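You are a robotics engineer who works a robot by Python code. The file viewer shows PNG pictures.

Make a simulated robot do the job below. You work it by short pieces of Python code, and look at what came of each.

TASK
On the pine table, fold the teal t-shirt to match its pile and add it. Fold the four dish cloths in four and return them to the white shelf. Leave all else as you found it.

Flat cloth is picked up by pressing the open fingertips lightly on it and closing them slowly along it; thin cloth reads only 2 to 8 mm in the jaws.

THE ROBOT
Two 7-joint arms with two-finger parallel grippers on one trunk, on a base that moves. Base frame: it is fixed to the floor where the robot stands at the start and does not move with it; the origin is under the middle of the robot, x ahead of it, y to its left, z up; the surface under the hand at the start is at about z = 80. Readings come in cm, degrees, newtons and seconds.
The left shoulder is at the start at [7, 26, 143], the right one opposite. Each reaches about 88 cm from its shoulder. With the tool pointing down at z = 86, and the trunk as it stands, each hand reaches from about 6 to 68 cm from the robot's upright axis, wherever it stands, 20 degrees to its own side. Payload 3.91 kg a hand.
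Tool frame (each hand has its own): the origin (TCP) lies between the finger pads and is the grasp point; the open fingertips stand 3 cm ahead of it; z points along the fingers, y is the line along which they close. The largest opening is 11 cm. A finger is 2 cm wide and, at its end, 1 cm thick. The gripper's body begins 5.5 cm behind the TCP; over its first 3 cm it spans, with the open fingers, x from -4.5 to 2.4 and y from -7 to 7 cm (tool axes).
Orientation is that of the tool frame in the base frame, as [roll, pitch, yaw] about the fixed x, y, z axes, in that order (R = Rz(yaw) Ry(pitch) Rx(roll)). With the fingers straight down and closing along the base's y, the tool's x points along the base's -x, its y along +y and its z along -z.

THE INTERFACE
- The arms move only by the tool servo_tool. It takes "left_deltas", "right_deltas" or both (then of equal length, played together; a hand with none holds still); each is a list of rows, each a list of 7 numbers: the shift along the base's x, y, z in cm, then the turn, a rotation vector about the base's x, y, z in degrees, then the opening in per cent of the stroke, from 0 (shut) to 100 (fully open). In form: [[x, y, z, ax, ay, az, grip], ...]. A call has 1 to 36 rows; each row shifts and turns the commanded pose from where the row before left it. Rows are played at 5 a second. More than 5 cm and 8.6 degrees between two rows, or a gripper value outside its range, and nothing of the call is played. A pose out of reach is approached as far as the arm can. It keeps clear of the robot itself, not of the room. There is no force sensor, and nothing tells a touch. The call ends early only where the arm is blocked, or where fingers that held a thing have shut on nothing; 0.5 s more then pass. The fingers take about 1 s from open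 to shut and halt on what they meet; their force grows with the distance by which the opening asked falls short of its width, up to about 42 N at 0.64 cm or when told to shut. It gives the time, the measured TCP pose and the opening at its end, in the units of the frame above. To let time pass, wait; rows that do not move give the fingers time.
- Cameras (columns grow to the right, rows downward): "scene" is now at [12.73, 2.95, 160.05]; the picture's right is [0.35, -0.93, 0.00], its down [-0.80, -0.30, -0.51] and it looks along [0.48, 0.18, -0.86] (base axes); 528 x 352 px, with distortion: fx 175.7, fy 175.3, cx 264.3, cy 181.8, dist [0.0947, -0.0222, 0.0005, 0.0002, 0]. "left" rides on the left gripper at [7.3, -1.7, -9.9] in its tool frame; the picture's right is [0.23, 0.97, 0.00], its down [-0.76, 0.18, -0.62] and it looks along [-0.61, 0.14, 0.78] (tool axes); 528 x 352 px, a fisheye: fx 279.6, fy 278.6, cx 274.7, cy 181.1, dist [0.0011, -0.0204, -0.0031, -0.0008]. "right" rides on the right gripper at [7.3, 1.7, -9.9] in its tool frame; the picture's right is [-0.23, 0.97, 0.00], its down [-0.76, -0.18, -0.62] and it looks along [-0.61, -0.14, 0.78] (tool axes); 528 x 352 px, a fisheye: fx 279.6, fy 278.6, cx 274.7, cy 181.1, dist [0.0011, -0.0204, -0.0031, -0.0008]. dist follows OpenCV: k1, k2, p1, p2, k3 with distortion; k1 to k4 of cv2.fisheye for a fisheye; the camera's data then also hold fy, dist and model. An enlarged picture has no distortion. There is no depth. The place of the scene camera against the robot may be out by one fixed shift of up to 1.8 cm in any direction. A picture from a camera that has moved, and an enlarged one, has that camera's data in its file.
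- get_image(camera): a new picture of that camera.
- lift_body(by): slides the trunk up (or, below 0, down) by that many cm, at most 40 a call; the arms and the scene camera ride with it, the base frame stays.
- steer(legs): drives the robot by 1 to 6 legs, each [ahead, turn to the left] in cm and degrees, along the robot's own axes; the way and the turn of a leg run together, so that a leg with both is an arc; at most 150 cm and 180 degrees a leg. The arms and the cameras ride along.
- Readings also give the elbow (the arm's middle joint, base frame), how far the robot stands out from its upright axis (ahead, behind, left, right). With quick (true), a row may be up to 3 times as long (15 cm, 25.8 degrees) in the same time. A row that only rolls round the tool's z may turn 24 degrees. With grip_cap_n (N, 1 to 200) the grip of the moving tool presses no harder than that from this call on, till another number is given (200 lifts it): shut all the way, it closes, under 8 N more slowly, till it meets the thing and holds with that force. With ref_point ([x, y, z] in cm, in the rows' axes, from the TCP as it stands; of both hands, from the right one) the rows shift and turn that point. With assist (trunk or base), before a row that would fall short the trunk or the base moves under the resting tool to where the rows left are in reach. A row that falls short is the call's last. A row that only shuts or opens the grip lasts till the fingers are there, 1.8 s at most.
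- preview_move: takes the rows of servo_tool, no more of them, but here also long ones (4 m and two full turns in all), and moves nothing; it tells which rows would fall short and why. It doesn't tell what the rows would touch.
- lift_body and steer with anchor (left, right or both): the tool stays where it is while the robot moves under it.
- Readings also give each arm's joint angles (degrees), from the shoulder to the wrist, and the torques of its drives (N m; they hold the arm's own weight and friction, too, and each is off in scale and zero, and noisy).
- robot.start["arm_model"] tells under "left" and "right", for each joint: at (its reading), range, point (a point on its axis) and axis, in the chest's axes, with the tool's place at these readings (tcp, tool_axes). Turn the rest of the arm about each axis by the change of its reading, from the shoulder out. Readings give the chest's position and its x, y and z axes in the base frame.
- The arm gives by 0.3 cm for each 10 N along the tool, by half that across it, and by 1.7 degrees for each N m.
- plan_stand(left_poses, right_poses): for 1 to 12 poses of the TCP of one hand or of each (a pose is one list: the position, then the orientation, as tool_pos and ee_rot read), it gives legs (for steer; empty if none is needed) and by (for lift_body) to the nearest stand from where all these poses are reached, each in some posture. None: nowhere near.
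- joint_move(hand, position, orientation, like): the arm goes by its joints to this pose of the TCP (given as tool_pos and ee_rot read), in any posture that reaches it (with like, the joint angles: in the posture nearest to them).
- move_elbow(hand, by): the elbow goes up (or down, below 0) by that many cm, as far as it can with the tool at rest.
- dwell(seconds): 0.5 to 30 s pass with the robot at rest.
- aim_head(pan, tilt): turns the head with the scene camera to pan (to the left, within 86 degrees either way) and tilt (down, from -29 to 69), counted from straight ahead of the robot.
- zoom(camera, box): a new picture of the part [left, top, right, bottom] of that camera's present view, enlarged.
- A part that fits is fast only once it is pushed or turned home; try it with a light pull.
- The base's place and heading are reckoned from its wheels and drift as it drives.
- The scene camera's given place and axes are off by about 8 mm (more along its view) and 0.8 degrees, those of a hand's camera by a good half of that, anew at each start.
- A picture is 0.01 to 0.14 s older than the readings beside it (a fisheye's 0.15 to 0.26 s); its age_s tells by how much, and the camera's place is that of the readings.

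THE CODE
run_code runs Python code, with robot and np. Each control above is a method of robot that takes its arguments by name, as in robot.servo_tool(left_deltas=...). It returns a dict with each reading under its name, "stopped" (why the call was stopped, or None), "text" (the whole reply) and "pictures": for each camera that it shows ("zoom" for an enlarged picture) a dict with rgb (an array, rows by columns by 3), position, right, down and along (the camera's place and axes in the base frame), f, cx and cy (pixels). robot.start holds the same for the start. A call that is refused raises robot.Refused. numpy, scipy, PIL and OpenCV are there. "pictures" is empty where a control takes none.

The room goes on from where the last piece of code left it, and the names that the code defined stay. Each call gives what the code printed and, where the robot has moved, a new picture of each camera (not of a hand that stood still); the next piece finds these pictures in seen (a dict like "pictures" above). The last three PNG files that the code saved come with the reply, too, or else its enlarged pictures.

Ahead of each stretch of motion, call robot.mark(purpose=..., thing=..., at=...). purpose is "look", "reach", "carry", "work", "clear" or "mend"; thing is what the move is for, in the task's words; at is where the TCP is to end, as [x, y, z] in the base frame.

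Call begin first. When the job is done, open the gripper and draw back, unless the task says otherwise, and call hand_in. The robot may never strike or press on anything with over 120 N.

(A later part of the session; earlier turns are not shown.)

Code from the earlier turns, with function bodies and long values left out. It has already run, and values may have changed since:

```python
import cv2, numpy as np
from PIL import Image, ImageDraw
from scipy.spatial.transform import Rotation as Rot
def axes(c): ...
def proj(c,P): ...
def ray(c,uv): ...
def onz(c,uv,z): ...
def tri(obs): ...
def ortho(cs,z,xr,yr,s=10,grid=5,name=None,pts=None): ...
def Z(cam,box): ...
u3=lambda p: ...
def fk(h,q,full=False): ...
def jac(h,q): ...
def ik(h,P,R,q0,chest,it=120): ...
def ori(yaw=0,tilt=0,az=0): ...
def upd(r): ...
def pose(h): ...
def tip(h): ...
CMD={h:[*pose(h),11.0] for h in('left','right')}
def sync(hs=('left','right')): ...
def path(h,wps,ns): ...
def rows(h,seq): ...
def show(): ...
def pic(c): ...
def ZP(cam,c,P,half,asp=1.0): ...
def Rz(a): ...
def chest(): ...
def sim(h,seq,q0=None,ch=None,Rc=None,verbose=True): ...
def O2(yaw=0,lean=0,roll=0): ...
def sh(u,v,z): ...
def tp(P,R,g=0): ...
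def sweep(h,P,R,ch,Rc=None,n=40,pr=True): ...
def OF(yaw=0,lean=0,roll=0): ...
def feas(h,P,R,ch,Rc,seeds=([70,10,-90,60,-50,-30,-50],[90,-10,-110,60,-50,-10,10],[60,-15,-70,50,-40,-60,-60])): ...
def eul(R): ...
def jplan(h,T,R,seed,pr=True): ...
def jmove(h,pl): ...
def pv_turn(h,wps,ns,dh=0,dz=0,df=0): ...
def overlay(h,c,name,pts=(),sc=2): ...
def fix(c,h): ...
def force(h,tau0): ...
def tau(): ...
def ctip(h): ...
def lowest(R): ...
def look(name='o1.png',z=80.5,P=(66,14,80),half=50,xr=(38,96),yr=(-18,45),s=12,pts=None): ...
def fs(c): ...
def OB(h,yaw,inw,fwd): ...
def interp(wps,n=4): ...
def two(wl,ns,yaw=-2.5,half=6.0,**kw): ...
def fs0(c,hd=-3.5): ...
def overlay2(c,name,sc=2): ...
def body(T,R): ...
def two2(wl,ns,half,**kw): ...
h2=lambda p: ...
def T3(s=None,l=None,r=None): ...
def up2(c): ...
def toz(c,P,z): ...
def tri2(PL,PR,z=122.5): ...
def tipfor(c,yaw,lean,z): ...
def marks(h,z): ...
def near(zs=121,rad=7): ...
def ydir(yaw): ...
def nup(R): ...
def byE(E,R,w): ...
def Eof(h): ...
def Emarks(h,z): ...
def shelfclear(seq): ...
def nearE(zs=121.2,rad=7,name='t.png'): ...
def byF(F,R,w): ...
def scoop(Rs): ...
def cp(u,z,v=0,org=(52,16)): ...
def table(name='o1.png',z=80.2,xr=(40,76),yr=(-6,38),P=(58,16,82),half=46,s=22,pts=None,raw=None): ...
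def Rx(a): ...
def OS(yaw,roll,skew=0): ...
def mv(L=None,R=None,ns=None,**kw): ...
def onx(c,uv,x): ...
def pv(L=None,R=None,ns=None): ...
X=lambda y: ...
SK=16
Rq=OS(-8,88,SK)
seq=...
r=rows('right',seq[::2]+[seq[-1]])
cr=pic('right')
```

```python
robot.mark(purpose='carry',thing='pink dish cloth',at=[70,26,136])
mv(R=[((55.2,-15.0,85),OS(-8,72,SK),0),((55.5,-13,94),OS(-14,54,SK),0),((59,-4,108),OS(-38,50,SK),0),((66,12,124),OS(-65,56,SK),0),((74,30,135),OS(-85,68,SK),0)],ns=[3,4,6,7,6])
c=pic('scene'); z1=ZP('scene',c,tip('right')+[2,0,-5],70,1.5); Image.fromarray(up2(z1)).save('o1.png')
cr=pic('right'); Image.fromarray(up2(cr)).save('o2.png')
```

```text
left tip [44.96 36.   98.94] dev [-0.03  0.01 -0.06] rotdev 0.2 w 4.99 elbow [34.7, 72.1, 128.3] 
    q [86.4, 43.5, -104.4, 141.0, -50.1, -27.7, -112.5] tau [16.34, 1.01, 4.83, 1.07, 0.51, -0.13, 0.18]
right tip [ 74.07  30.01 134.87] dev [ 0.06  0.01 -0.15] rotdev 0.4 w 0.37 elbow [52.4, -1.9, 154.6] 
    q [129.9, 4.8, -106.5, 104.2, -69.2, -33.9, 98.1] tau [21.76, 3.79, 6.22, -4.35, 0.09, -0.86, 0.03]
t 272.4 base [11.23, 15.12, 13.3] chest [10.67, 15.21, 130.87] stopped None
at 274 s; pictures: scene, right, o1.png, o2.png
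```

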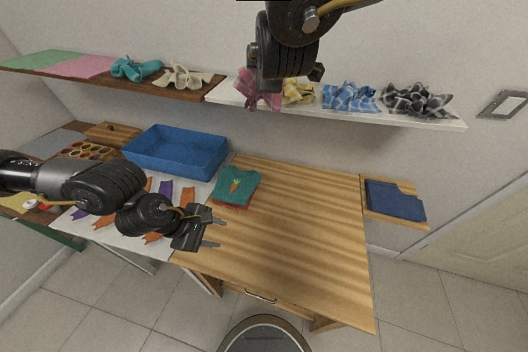

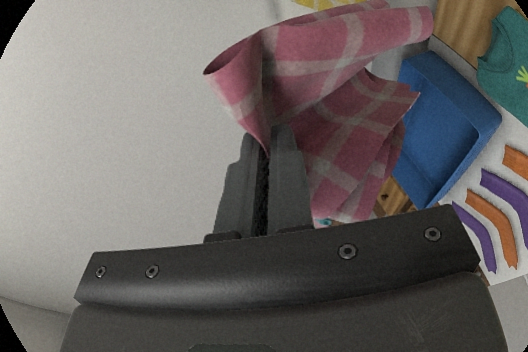

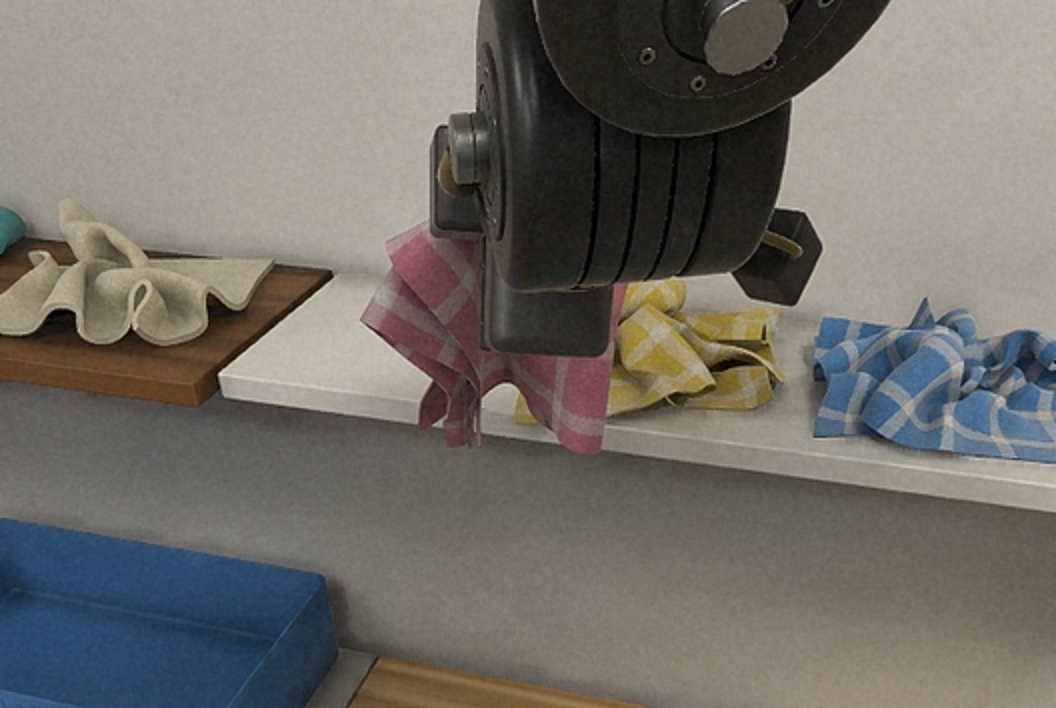

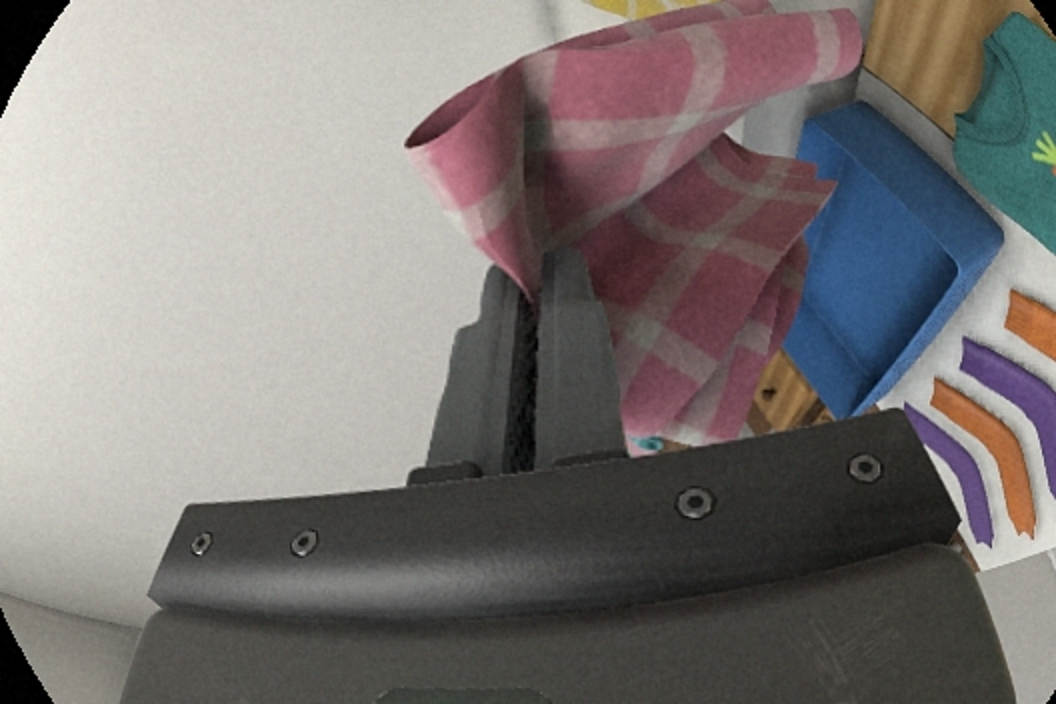

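```python
zs=fs(z1); crf=fix(cr,'right'); T=tip('right')
def epi(c1,uv,c2,ds):
    d=ray(c1,uv)[0]; return np.array([c1['position']+d*t for t in ds])
I=Image.fromarray(up2(zs)); D=ImageDraw.Draw(I)
for k,uv in enumerate([(862,55),(836,185),(808,270),(740,437),(770,3),(405,146)]):
    P=epi(crf,(uv[0]/2,uv[1]/2),zs,np.arange(8,30,1.)); u=proj(zs,P)*2
    D.line([tuple(a) for a in u],fill=['red','lime','blue','yellow','cyan','magenta'][k])
I.save('o1.png')
print(tri([(zs,(598/2,452/2)),(crf,(862/2,50/2))]))
zz=fs(ZP('scene',c,(92,42,121),50,1.5)); ortho([fs(c),zz],121.0,(78,110),(24,62),s=22,grid=2,name='o2.png')
print(T)
```

```text
(array([ 73.21,  25.37, 124.32]), [0.45, 0.45])
[ 74.07  30.01 134.87]
at 274 s; pictures: o1.png, o2.png
```

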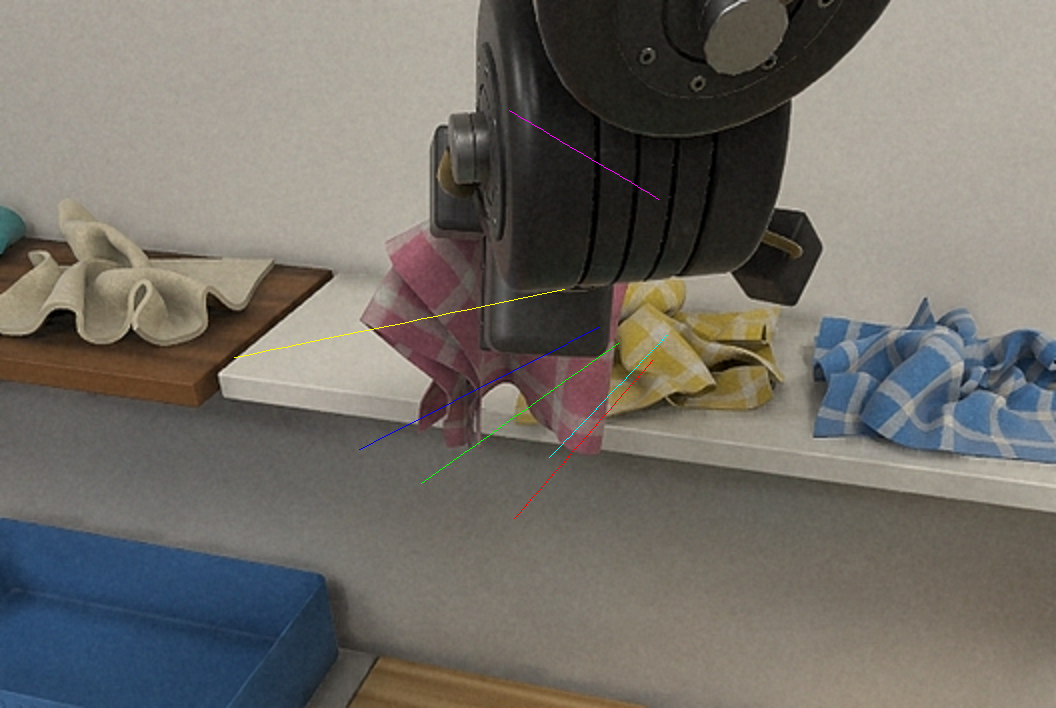

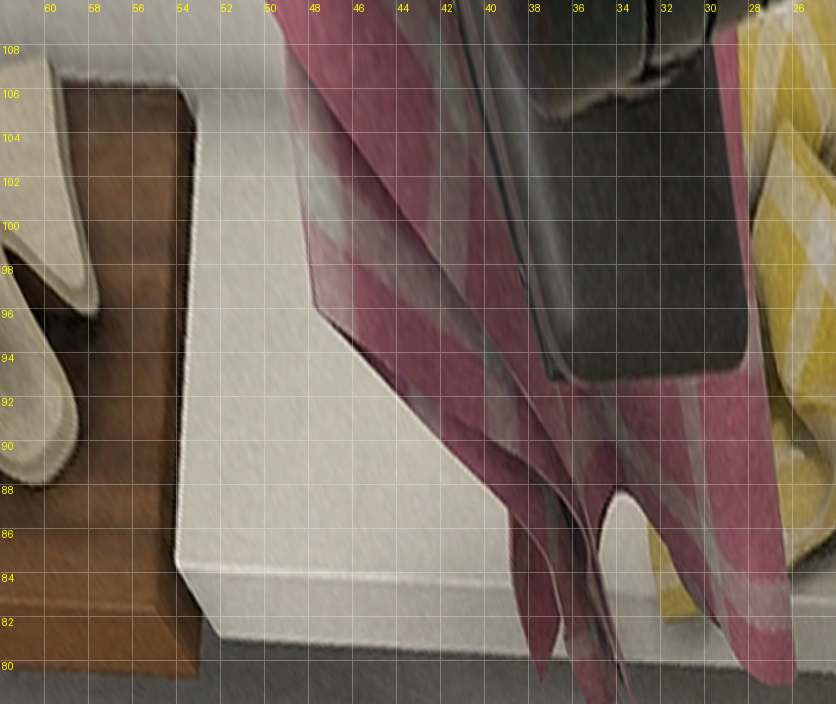

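```python
for a,b in [((478,445),(836,185)),((424,415),(808,270)),((364,322),(740,437)),((466,445),(815,165))]:
    X,e=tri([(zs,(a[0]/2,a[1]/2)),(crf,(b[0]/2,b[1]/2))]); print((Rz(-5)@(X-T)).round(1),e)
ch,Rc=chest()
for dh in (0,6,12):
    Rc2=Rz(dh)@Rc
    for roll in (70,80,90):
        best=None
        for x in np.arange(92,104,1.):
            R=OS(-93,roll,SK); P=np.array([x,42,133])-3*R[:,2]
            e,q=feas('right',P,R,ch,Rc2,seeds=([105,-15,-110,30,-35,-25,50],[90,-15,-70,30,-20,-50,0]))
            if e<0.1: best=(x,q.round(0))
        print(dh,roll,best)
```

```text
[  0.3   2.2 -11.7] [0.04, 0.04]
[-0.5  5.  -9.9] [0.03, 0.03]
[-3.9  6.8 -4. ] [0.19, 0.19]
[  2.7   3.3 -13. ] [0.05, 0.05]
0 70 (np.float64(94.0), array([ 97., -21., -62.,  17., -20., -45.,  -7.]))
0 80 (np.float64(96.0), array([ 93., -21., -68.,  17.,  -5., -41., -15.]))
0 90 (np.float64(96.0), array([  98.,  -21., -110.,   20.,  -18.,  -36.,   30.]))
6 70 (np.float64(98.0), array([ 98., -16., -59.,  10., -17., -40., -13.]))
6 80 (np.float64(99.0), array([ 99., -17., -98.,   9., -24., -28.,  22.]))
6 90 (np.float64(100.0), array([  96.,  -18., -115.,   10.,  -17.,  -28.,   31.]))
12 70 (np.float64(102.0), array([ 95.,  -9., -45.,  10.,  -4., -42., -34.]))
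12 80 (np.float64(103.0), array([ 97.,  -9., -88.,  10., -18., -30.,   9.]))
12 90 (np.float64(103.0), array([  99.,   -7., -124.,   21.,  -21.,  -30.,   43.]))
at 274 s; pictures: none, as the robot has not moved
```

```python
robot.mark(purpose='carry',thing='pink dish cloth',at=[69,36,136])
upd(robot.steer(legs=[[0,7]])); sync(); show()
W=[((86,42,136.5),OS(-88,74,SK),0),((99.3,42.7,135.0),OS(-93,80,SK),0),((98.2,42.8,132.8),OS(-93,79,SK),0),((95,42.9,130.3),OS(-93,74,SK),0),((90.5,43.1,126.3),OS(-93,66,SK),0),((87.3,43.3,123.3),OS(-93,58,SK),0)]
print(pv(R=W,ns=[5,5,2,2,3,3]))
s=path('right',W,[5,5,2,2,3,3]); print(shelfclear(s)); print([o[0].round(0) for o in sim('right',s)][::3])
```

```text
left tip [42.17 40.2  98.94] dev [0. 0. 0.] rotdev 0.0 w 4.99 elbow [27.7, 74.6, 128.3] 
    q [86.5, 43.5, -104.3, 141.0, -50.2, -27.6, -112.5] tau [15.5, 0.72, 5.11, 1.2, 0.82, 0.05, 0.08]
right tip [ 71.69  37.85 134.83] dev [0. 0. 0.] rotdev 0.0 w 0.37 elbow [54.1, 3.3, 154.5] 
    q [129.8, 4.8, -106.4, 104.1, -69.3, -33.9, 98.2] tau [22.18, 5.13, 6.23, -4.2, -0.08, -0.71, 0.03]
t 275.2 base [10.75, 15.18, 20.1] chest [10.57, 15.48, 130.87] stopped None
rows 20 max step 3.5 cm 2.7 deg every row is in reach
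[16.2 15.1 14.4 14.2 13.  11.3 10.2  9.7  9.1  8.4  7.5  6.4  5.5  4.6  3.7  3.5  4.   2.9  1.9  1.1]
[array([ 128.,    3., -108.,   97.,  -67.,  -34.,   93.]), array([ 123.,   -2., -113.,   74.,  -58.,  -33.,   79.]), array([ 116.,   -8., -120.,   48.,  -44.,  -27.,   64.]), array([ 98., -15., -79.,  10., -16., -34.,   1.]), array([ 100.,  -21., -109.,    4.,  -33.,  -20.,   34.]), array([100., -21., -87.,   4., -37., -29.,  21.]), array([100., -21., -77.,   4., -44., -31.,  20.])]
at 276 s; pictures: scene, right, left
```

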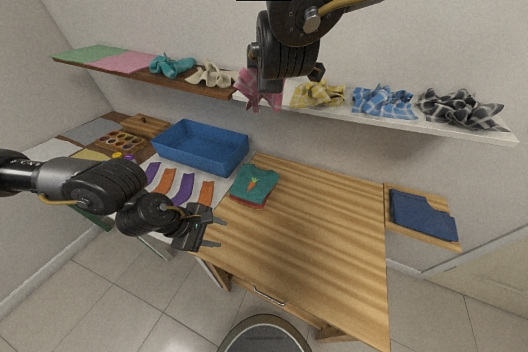

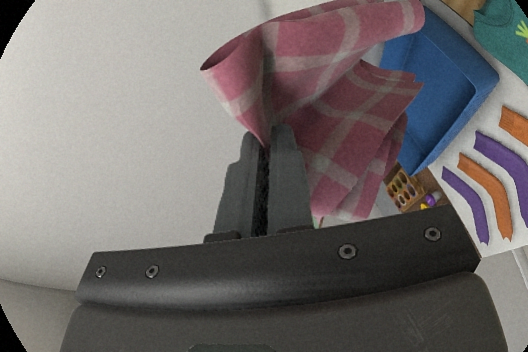

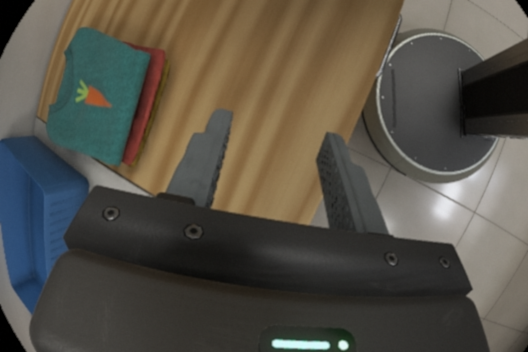

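```python
robot.mark(purpose='carry',thing='pink dish cloth',at=[90,42,130])
W=[((86,41.5,136.5),OS(-88,74,SK),0),((98.8,42.5,135.0),OS(-93,81,SK),0),((97.8,42.6,132.6),OS(-93,80,SK),0),((93.5,42.8,129.6),OS(-93,73,SK),0)]
mv(R=W,ns=[5,5,2,3])
c=pic('scene'); z1=ZP('scene',c,tip('right')+[2,0,-5],40,1.5); Image.fromarray(up2(z1)).save('o1.png')
cr=pic('right'); Image.fromarray(up2(cr)).save('o2.png')
```

```text
left tip [42.23 40.04 98.95] dev [ 0.06 -0.16  0.01] rotdev 0.1 w 4.99 elbow [27.7, 74.6, 128.3] 
    q [86.4, 43.5, -104.3, 141.0, -50.1, -27.6, -112.6] tau [16.6, 0.62, 4.94, 1.33, 0.63, -0.05, 0.21]
right tip [ 93.56  42.58 129.62] dev [ 0.06 -0.23  0.01] rotdev 0.2 w 0.37 elbow [57.1, 13.1, 140.2] 
    q [106.0, -7.8, -108.9, 42.2, -44.5, -35.2, 54.7] tau [30.98, 3.01, 4.7, -3.44, 1.16, -0.66, 0.0]
t 279.6 base [10.75, 15.18, 20.1] chest [10.66, 15.29, 130.89] stopped None
at 280 s; pictures: scene, right, o1.png, o2.png
```

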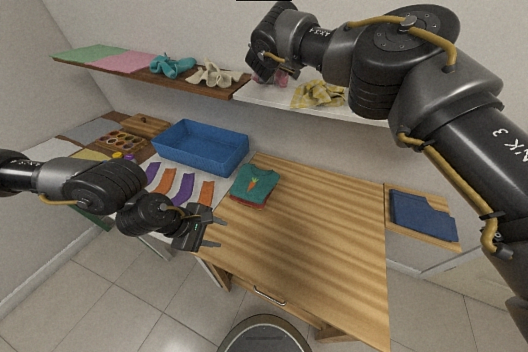

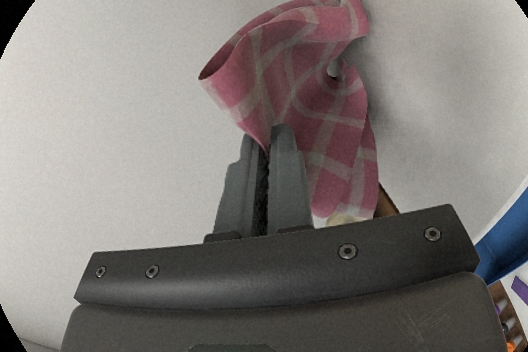

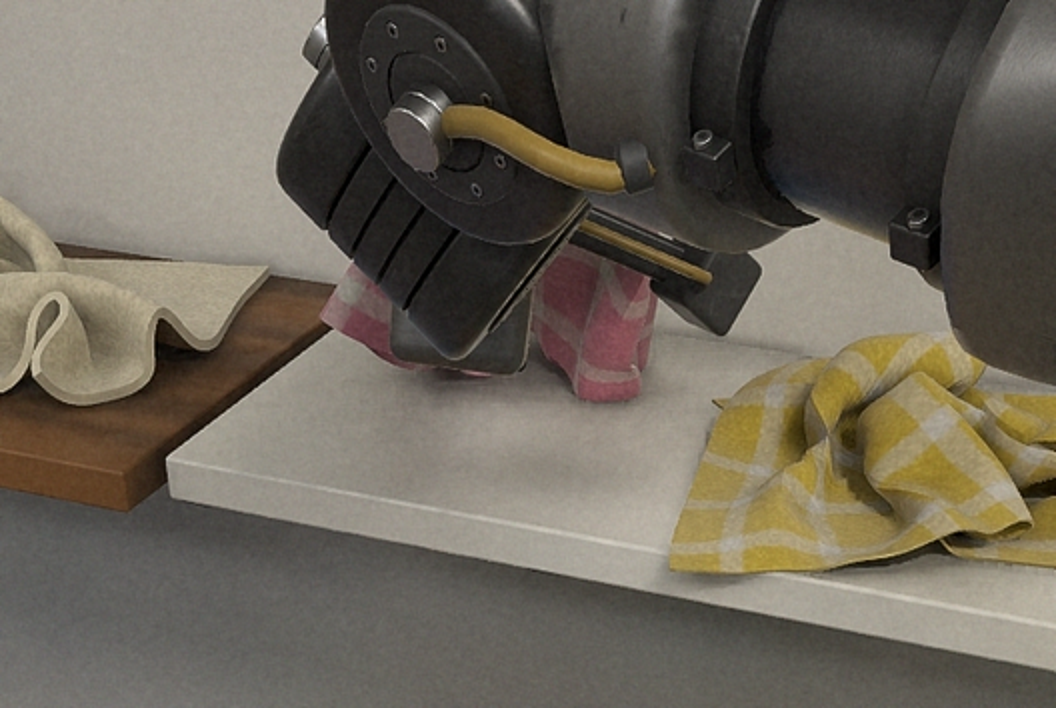

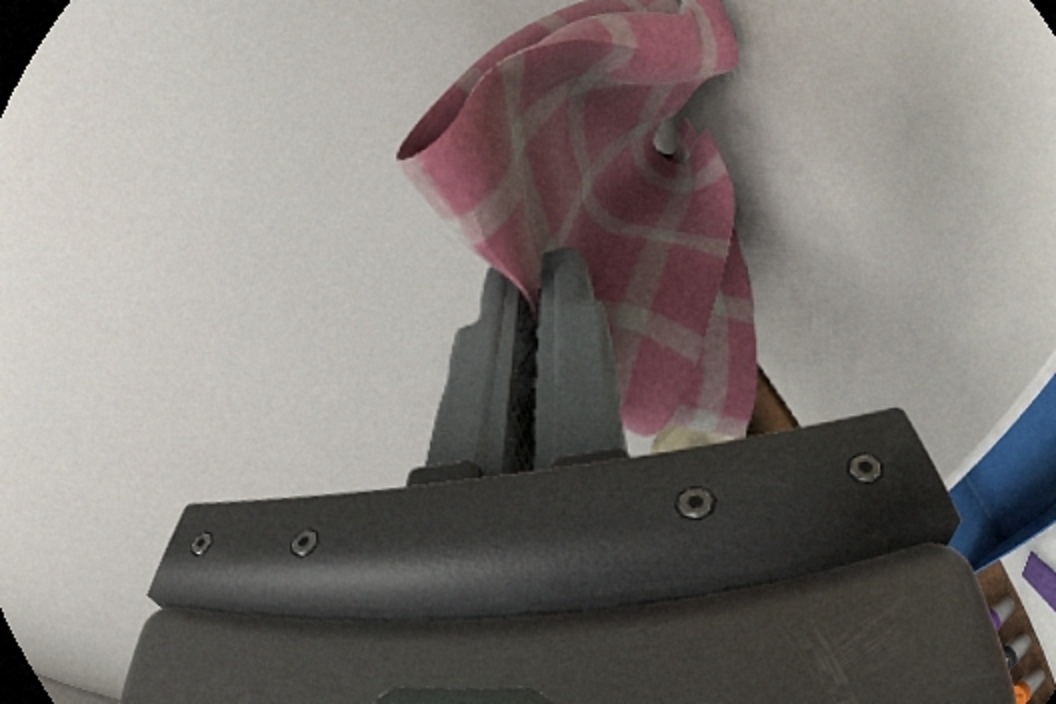

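```python
robot.mark(purpose='carry',thing='pink dish cloth',at=[84,42,124.6])
W=[((89.8,42.3,126.6),OS(-93,66,SK),0),((86.6,42.2,123.3),OS(-93,60,SK),0)]
print(shelfclear(path('right',W,[3,3])))
mv(R=W,ns=[3,3])
c=pic('scene'); z1=ZP('scene',c,(92,42,122),40,1.5); Image.fromarray(up2(z1)).save('o1.png')
cr=pic('right'); Image.fromarray(up2(cr)).save('o2.png')
```

```text
[3.9 4.2 4.3 3.2 2.2 1. ]
left tip [42.24 40.03 98.96] dev [ 0.07 -0.17  0.02] rotdev 0.1 w 4.99 elbow [27.7, 74.6, 128.3] 
    q [86.4, 43.5, -104.3, 141.0, -50.1, -27.6, -112.6] tau [16.59, 0.27, 5.24, 0.88, 0.62, -0.05, 0.05]
right tip [ 86.71  41.97 123.26] dev [ 0.11 -0.23 -0.04] rotdev 0.2 w 0.37 elbow [58.5, 11.2, 139.6] 
    q [104.1, -4.1, -98.9, 56.9, -61.1, -38.2, 67.6] tau [29.76, 1.53, 6.55, -2.38, 0.96, -0.5, -0.02]
t 281.6 base [10.75, 15.18, 20.1] chest [10.67, 15.28, 130.89] stopped None
at 282 s; pictures: scene, right, o1.png, o2.png
```

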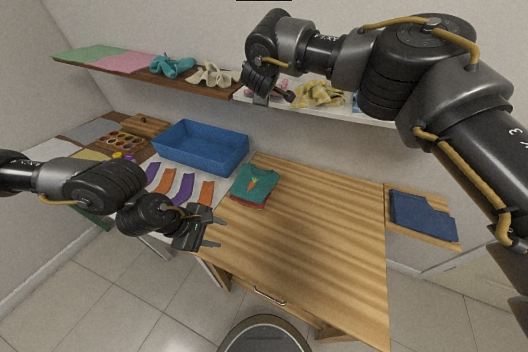

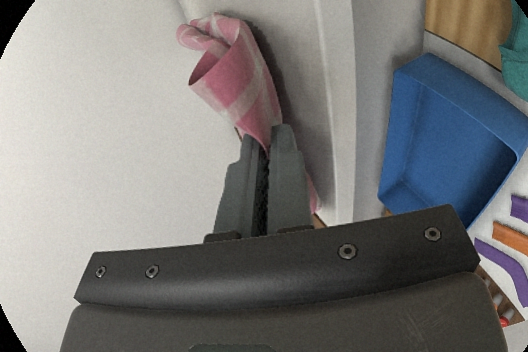

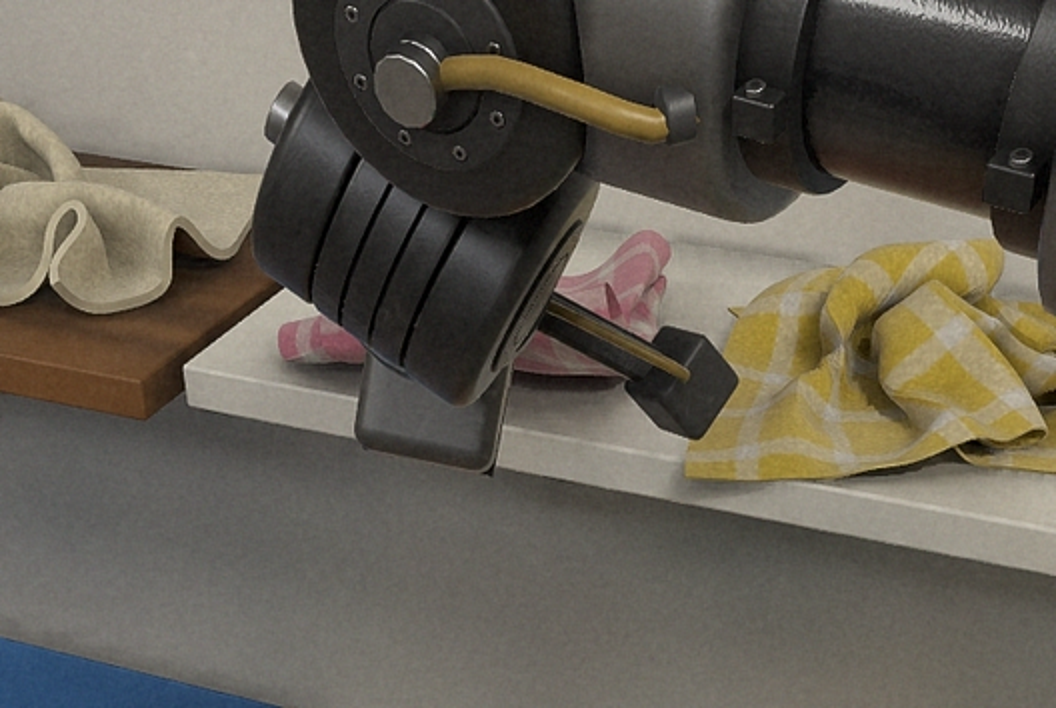

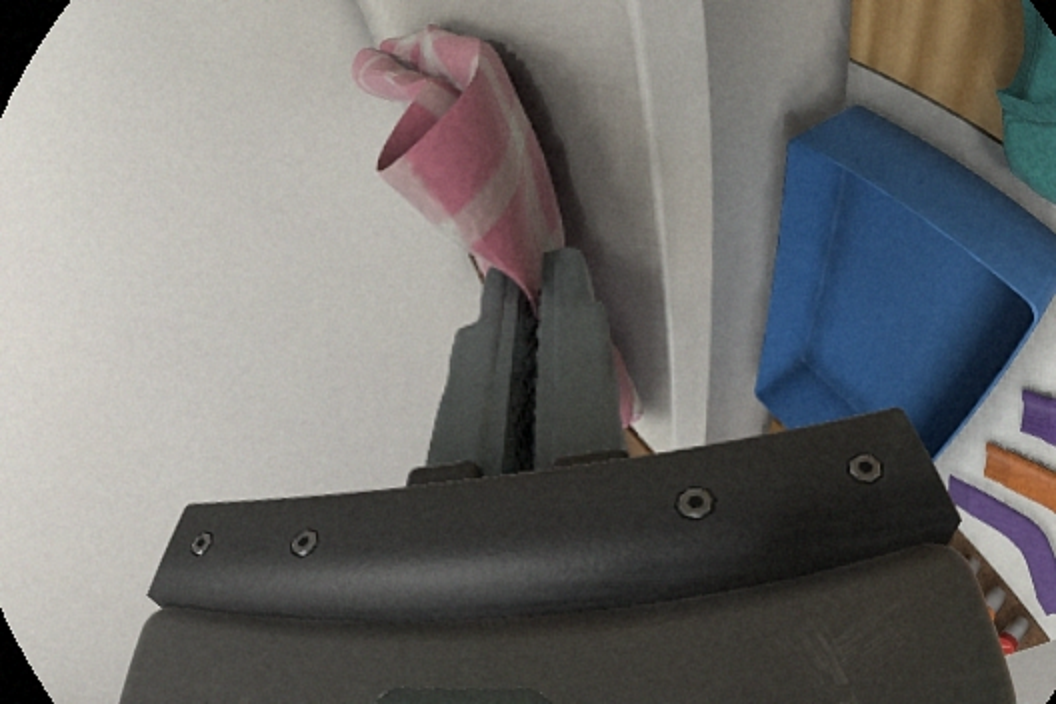

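```python
z1=ZP('scene',c,(93,37,123),18,1.5); Image.fromarray(up2(z1)).save('o1.png')
z2=Z('right',[150,0,330,120]); Image.fromarray(up2(z2)).save('o2.png')
```

```text
at 282 s; pictures: o1.png, o2.png
```

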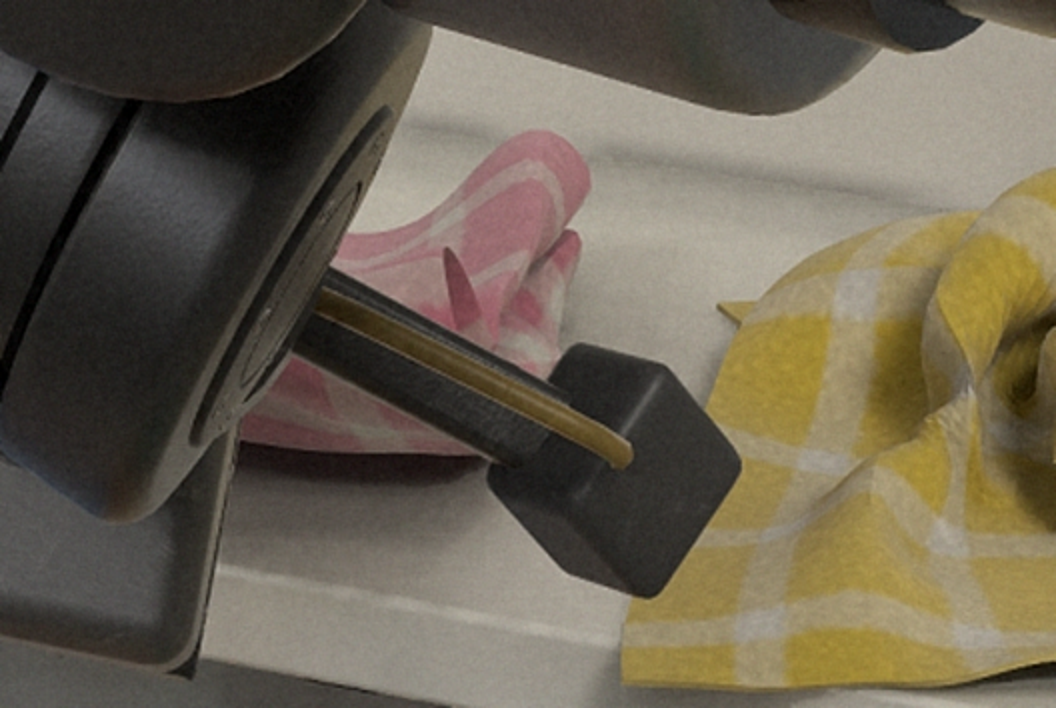

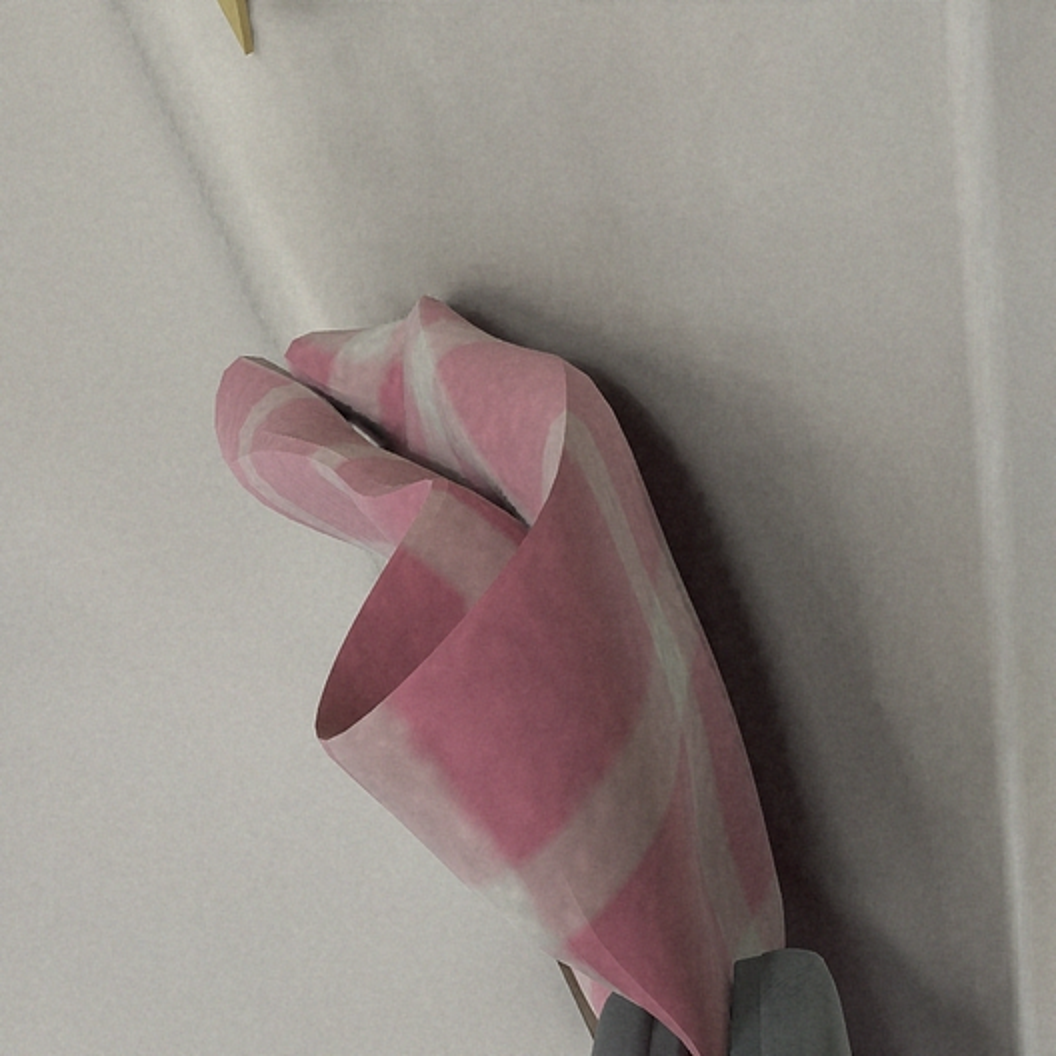

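```python
robot.mark(purpose='clear',thing='pink dish cloth',at=[68,22,128])
Rf=OS(-93,54,SK)
W=[((87.2,42.3,122.5),Rf,0)]
print(shelfclear(path('right',W,[2])))
mv(R=W,ns=[2],quiet=True)
mv(R=[((87.2,42.3,122.95),Rf,1.5)],ns=[3],quiet=True)
W=[((84.6,41.7,123.6),Rf,1.8),((80,39,126),OS(-93,54,SK),2.5),((72,22,127),OS(-90,55,10),6)]
print(shelfclear(path('right',W,[3,2,5])))
mv(R=W,ns=[3,2,5])
c=pic('scene'); z1=ZP('scene',c,(92,42,122),30,1.5); Image.fromarray(up2(z1)).save('o1.png')
cr=pic('right'); Image.fromarray(up2(cr)).save('o2.png')
```

```text
[0.7 0.3]
[ 0.2  0.4  1.1  3.5  6.1  7.8  9.4 10.7 11.7 12.5]
left tip [42.24 39.97 98.98] dev [ 0.07 -0.23  0.04] rotdev 0.1 w 4.99 elbow [27.7, 74.6, 128.3] 
    q [86.4, 43.5, -104.3, 141.0, -50.1, -27.6, -112.6] tau [16.87, 1.02, 5.15, 0.98, 0.57, -0.05, 0.17]
right tip [ 72.1   21.55 127.05] dev [ 0.1  -0.46  0.05] rotdev 0.3 w 6.02 elbow [52.8, -2.0, 157.5] 
    q [137.3, 11.0, -120.9, 122.4, -72.5, -21.6, 122.3] tau [20.67, 1.72, 5.13, -3.46, -0.74, -0.66, -0.02]
t 287.7 base [10.75, 15.18, 20.1] chest [10.67, 15.2, 130.91] stopped None
at 288 s; pictures: scene, right, o1.png, o2.png
```

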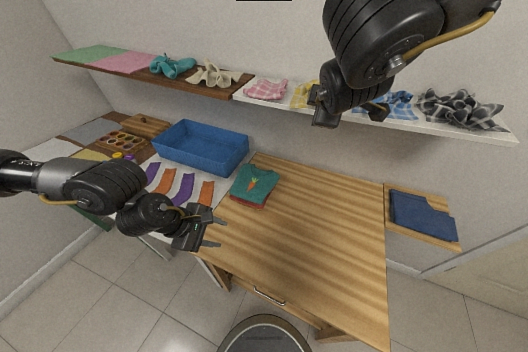

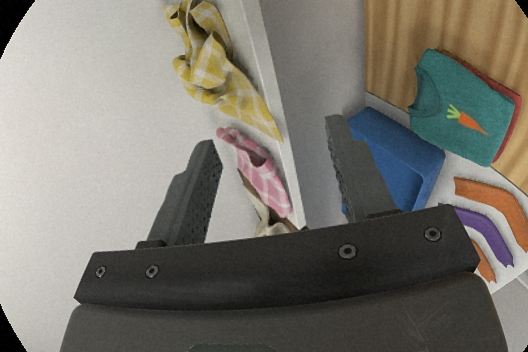

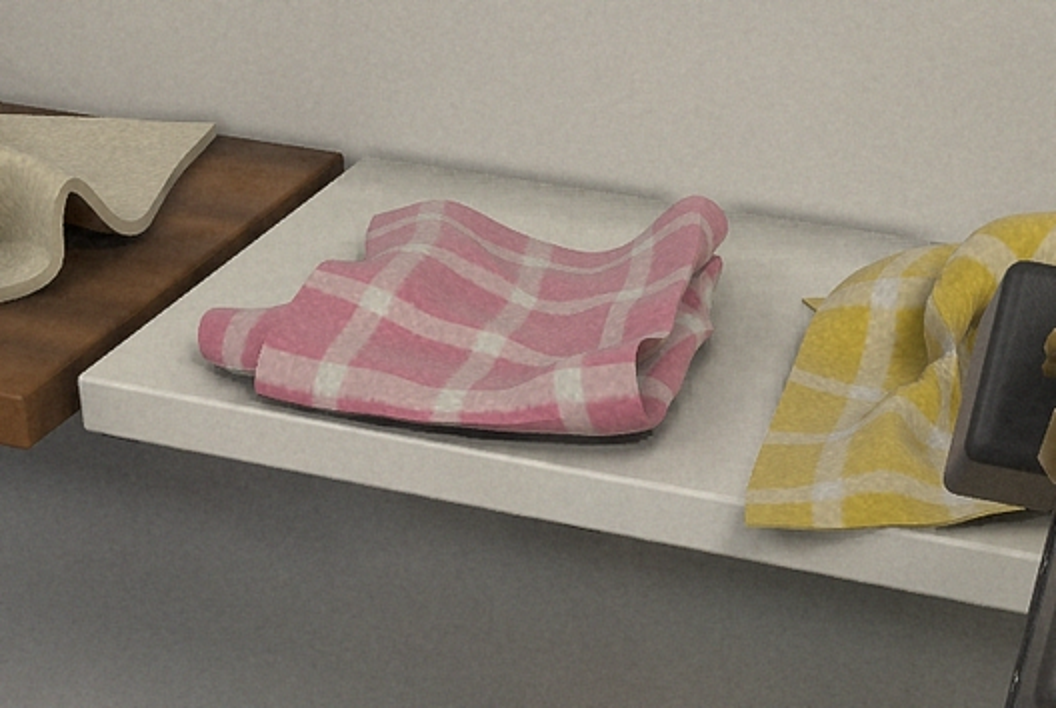

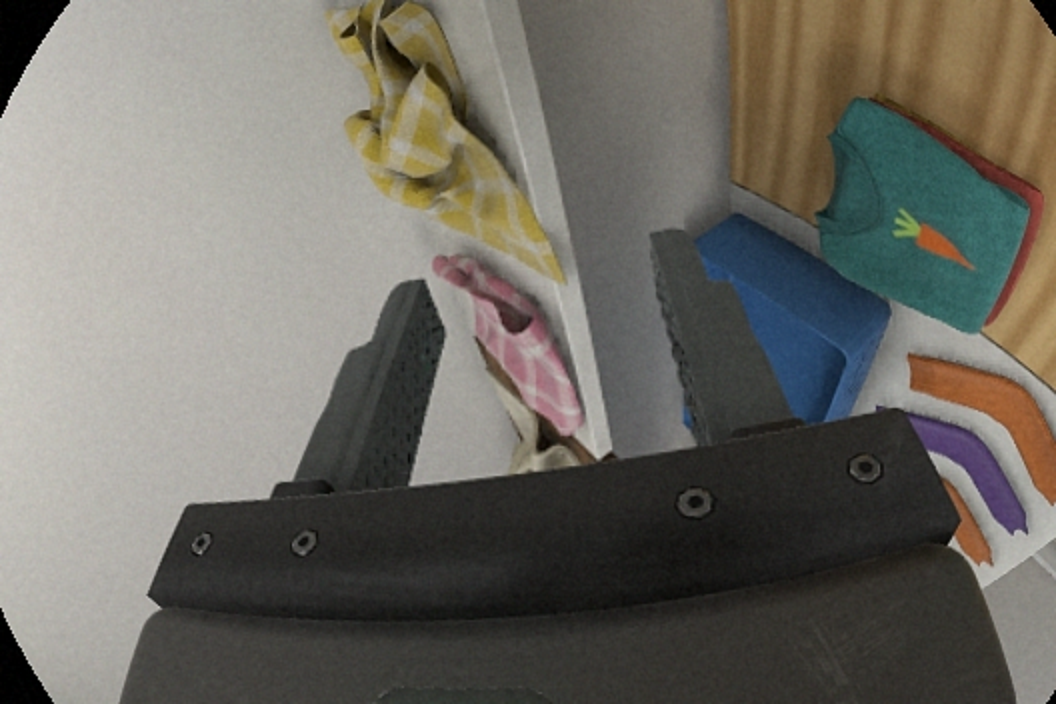

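```python
z2=fix(Z('right',[195,110,315,230]),'right'); Image.fromarray(np.rot90(up2(z2),-1).copy()).save('o2.png')
z1=fs(ZP('scene',c,(92,43,122.5),19,1.5)); Image.fromarray(up2(z1)).save('o1.png')
print(z2['position'], z1['position'])
```

```text
[ 61.7   12.07 131.87] [ 24.72  19.85 148.33]
at 288 s; pictures: o2.png, o1.png
```

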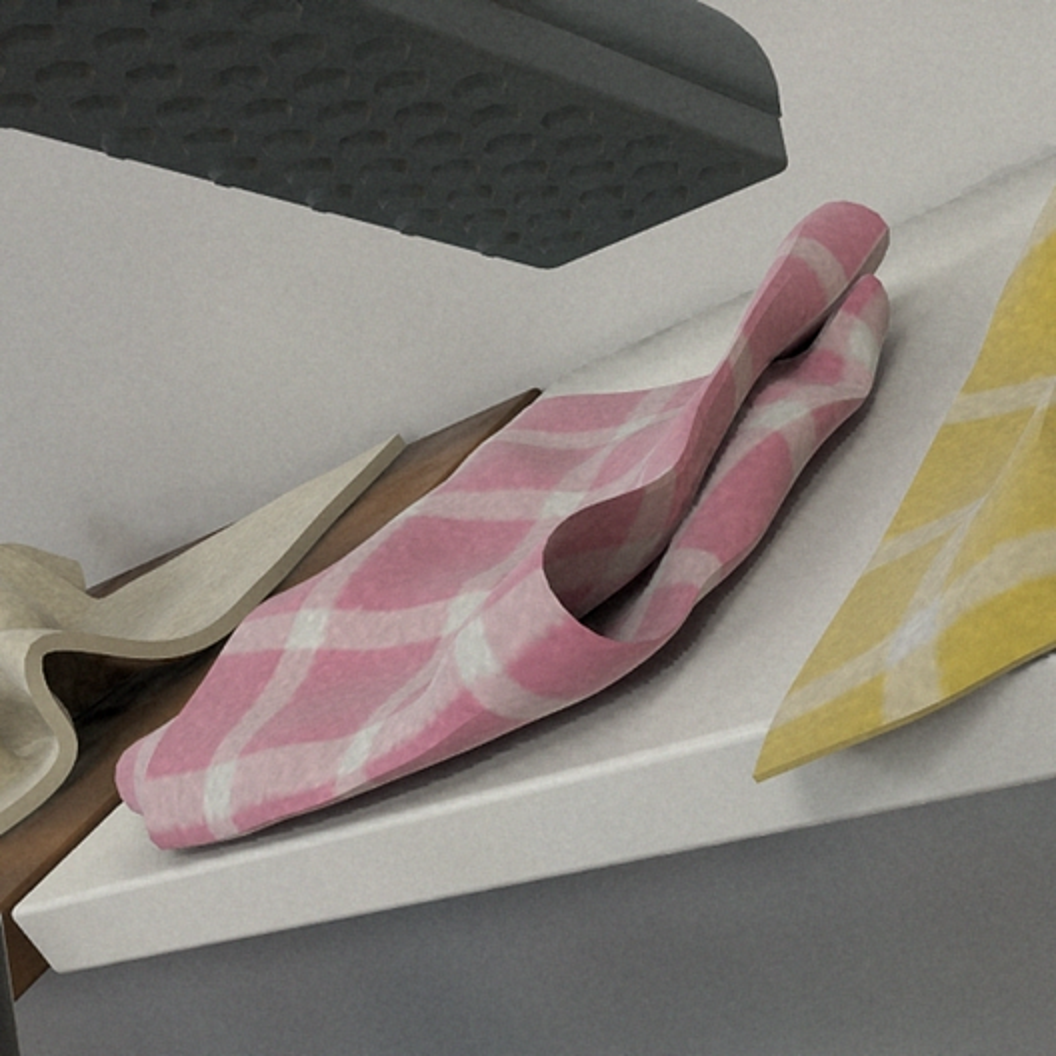

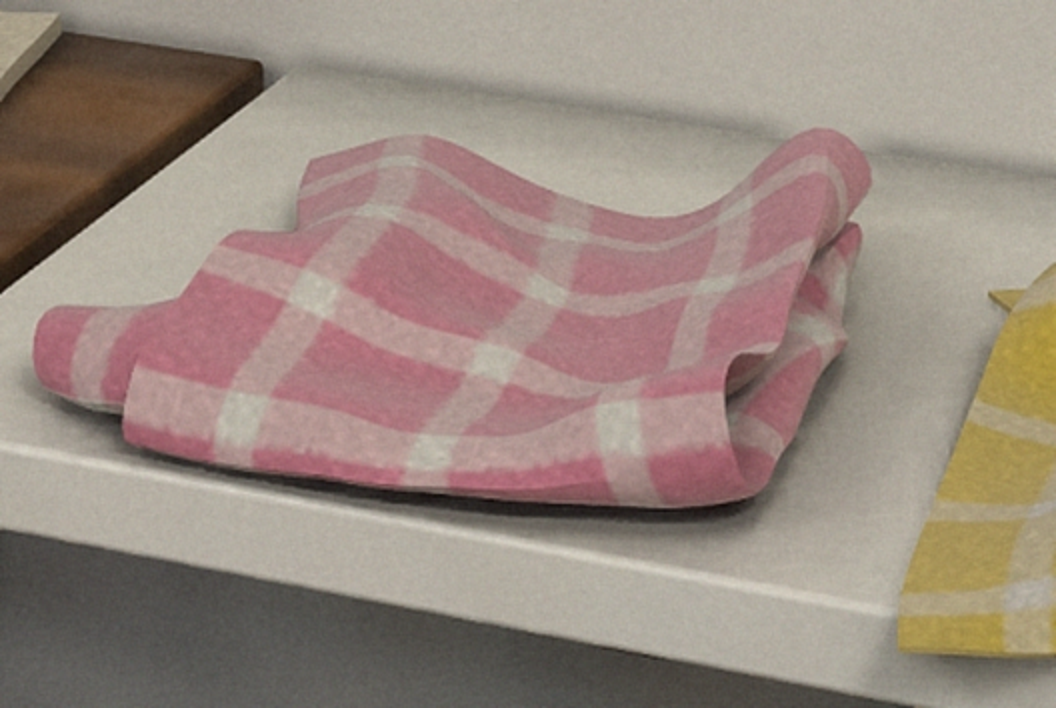

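```python
def OBf(h,yaw,inw,fwd): return OB(h,yaw,inw,fwd)@Rz(180)
RL=OBf('left',-25,0,68)
p0,R0,_=CMD['left']
rv=Rot.from_matrix(RL@R0.T).as_rotvec(degrees=True); print(rv,np.linalg.norm(rv))
Rm=OB('left',-12,8,50)
for sg in (1,-1):
    W=[((56,45,108),OB('left',-5,15,35)@Rz(sg*60),5),((70,48,120),OB('left',-18,5,55)@Rz(sg*130),6),((81.5,48.5,125.5),RL,7)]
    s=path('left',W,[8,9,7]); o=sim('left',s); print(sg,[a[0].round(0) for a in o][5::6],max(a[1] for a in o),o[-1][2].round(0),shelfclear(s).min())
    print(pv(L=W,ns=[8,9,7]))
```

```text
[-97.94  46.7  100.04] 147.5851033449521
1 [array([ 106.,   40., -116.,  129.,  -40.,  -19., -170.]), array([ 108.,   21., -102.,  140.,  -82.,  -44., -170.]), array([ 124.,   -8., -145.,  137.,  -82.,  -81., -170.]), array([ 138.,  -21., -145.,  134.,  -82.,  -77., -170.])] 31.26010304621976 [ 37.  36. 155.] 4.3
rows 28 max step 1.9 cm 7.9 deg left hand would fall short: row 8, 9, 10, 11, 12, 13, 14, 15, 16, 17, 18, 19, 20, 21, 22, 23, 24, 25, 26, 27, 28 (row 8: joint 7 at its end (1 is at the shoulder); short by 0.3 cm and 1.0 degrees; another posture of the arm reaches the last pose; with assist the robot looks for a place from which the rows are in reach)
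-1 [array([  94.,   44., -100.,  129.,  -49.,  -18.,  -84.]), array([ 97.,  43., -93., 114., -46., -11., -56.]), array([ 96.,  38., -85.,  99., -42., -10., -26.]), array([ 90.,  29., -76.,  78., -35.,  -5.,  -2.])] 0.002437497435644325 [ 35.  69. 131.] 4.3
rows 24 max step 2.1 cm 6.8 deg every row is in reach
at 288 s; pictures: scene
```

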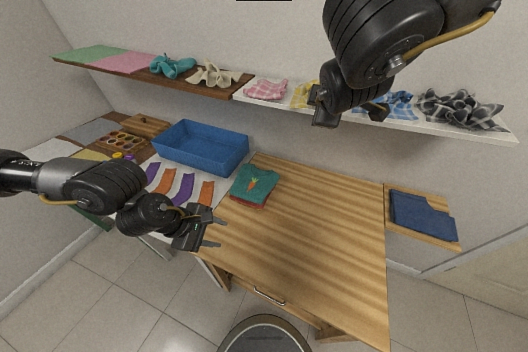

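```python
robot.mark(purpose='reach',thing='yellow dish cloth',at=[79,49.5,126.5])
W=[((56,45,108),OB('left',-5,15,35)@Rz(-60),5),((70,48,120),OB('left',-18,5,55)@Rz(-130),6),((81.5,48.5,125.5),RL,8)]
mv(L=W,ns=[7,7,6])
cl=pic('left'); Image.fromarray(np.rot90(up2(cl),1).copy()).save('o1.png')
z3=fix(ZP('left',cl,(93,46,122),95,1.0),'left'); Image.fromarray(np.rot90(up2(z3),1).copy()).save('o2.png')
```

```text
left tip [ 81.62  48.19 125.46] dev [ 0.12 -0.31 -0.03] rotdev 0.2 w 8.0 elbow [35.6, 68.5, 131.2] 
    q [89.2, 28.4, -74.9, 77.4, -36.0, -5.3, -2.1] tau [25.73, 0.08, 7.3, 0.37, 1.38, 0.12, 0.13]
right tip [ 72.13  21.56 127.05] dev [ 0.13 -0.45  0.05] rotdev 0.2 w 6.02 elbow [52.7, -2.0, 157.6] 
    q [137.6, 11.0, -121.1, 122.4, -72.1, -21.5, 122.3] tau [20.32, 2.79, 4.48, -3.88, -0.63, -0.61, -0.04]
t 292.9 base [10.75, 15.18, 20.1] chest [10.68, 15.26, 130.86] stopped None
at 293 s; pictures: scene, left, o1.png, o2.png
```

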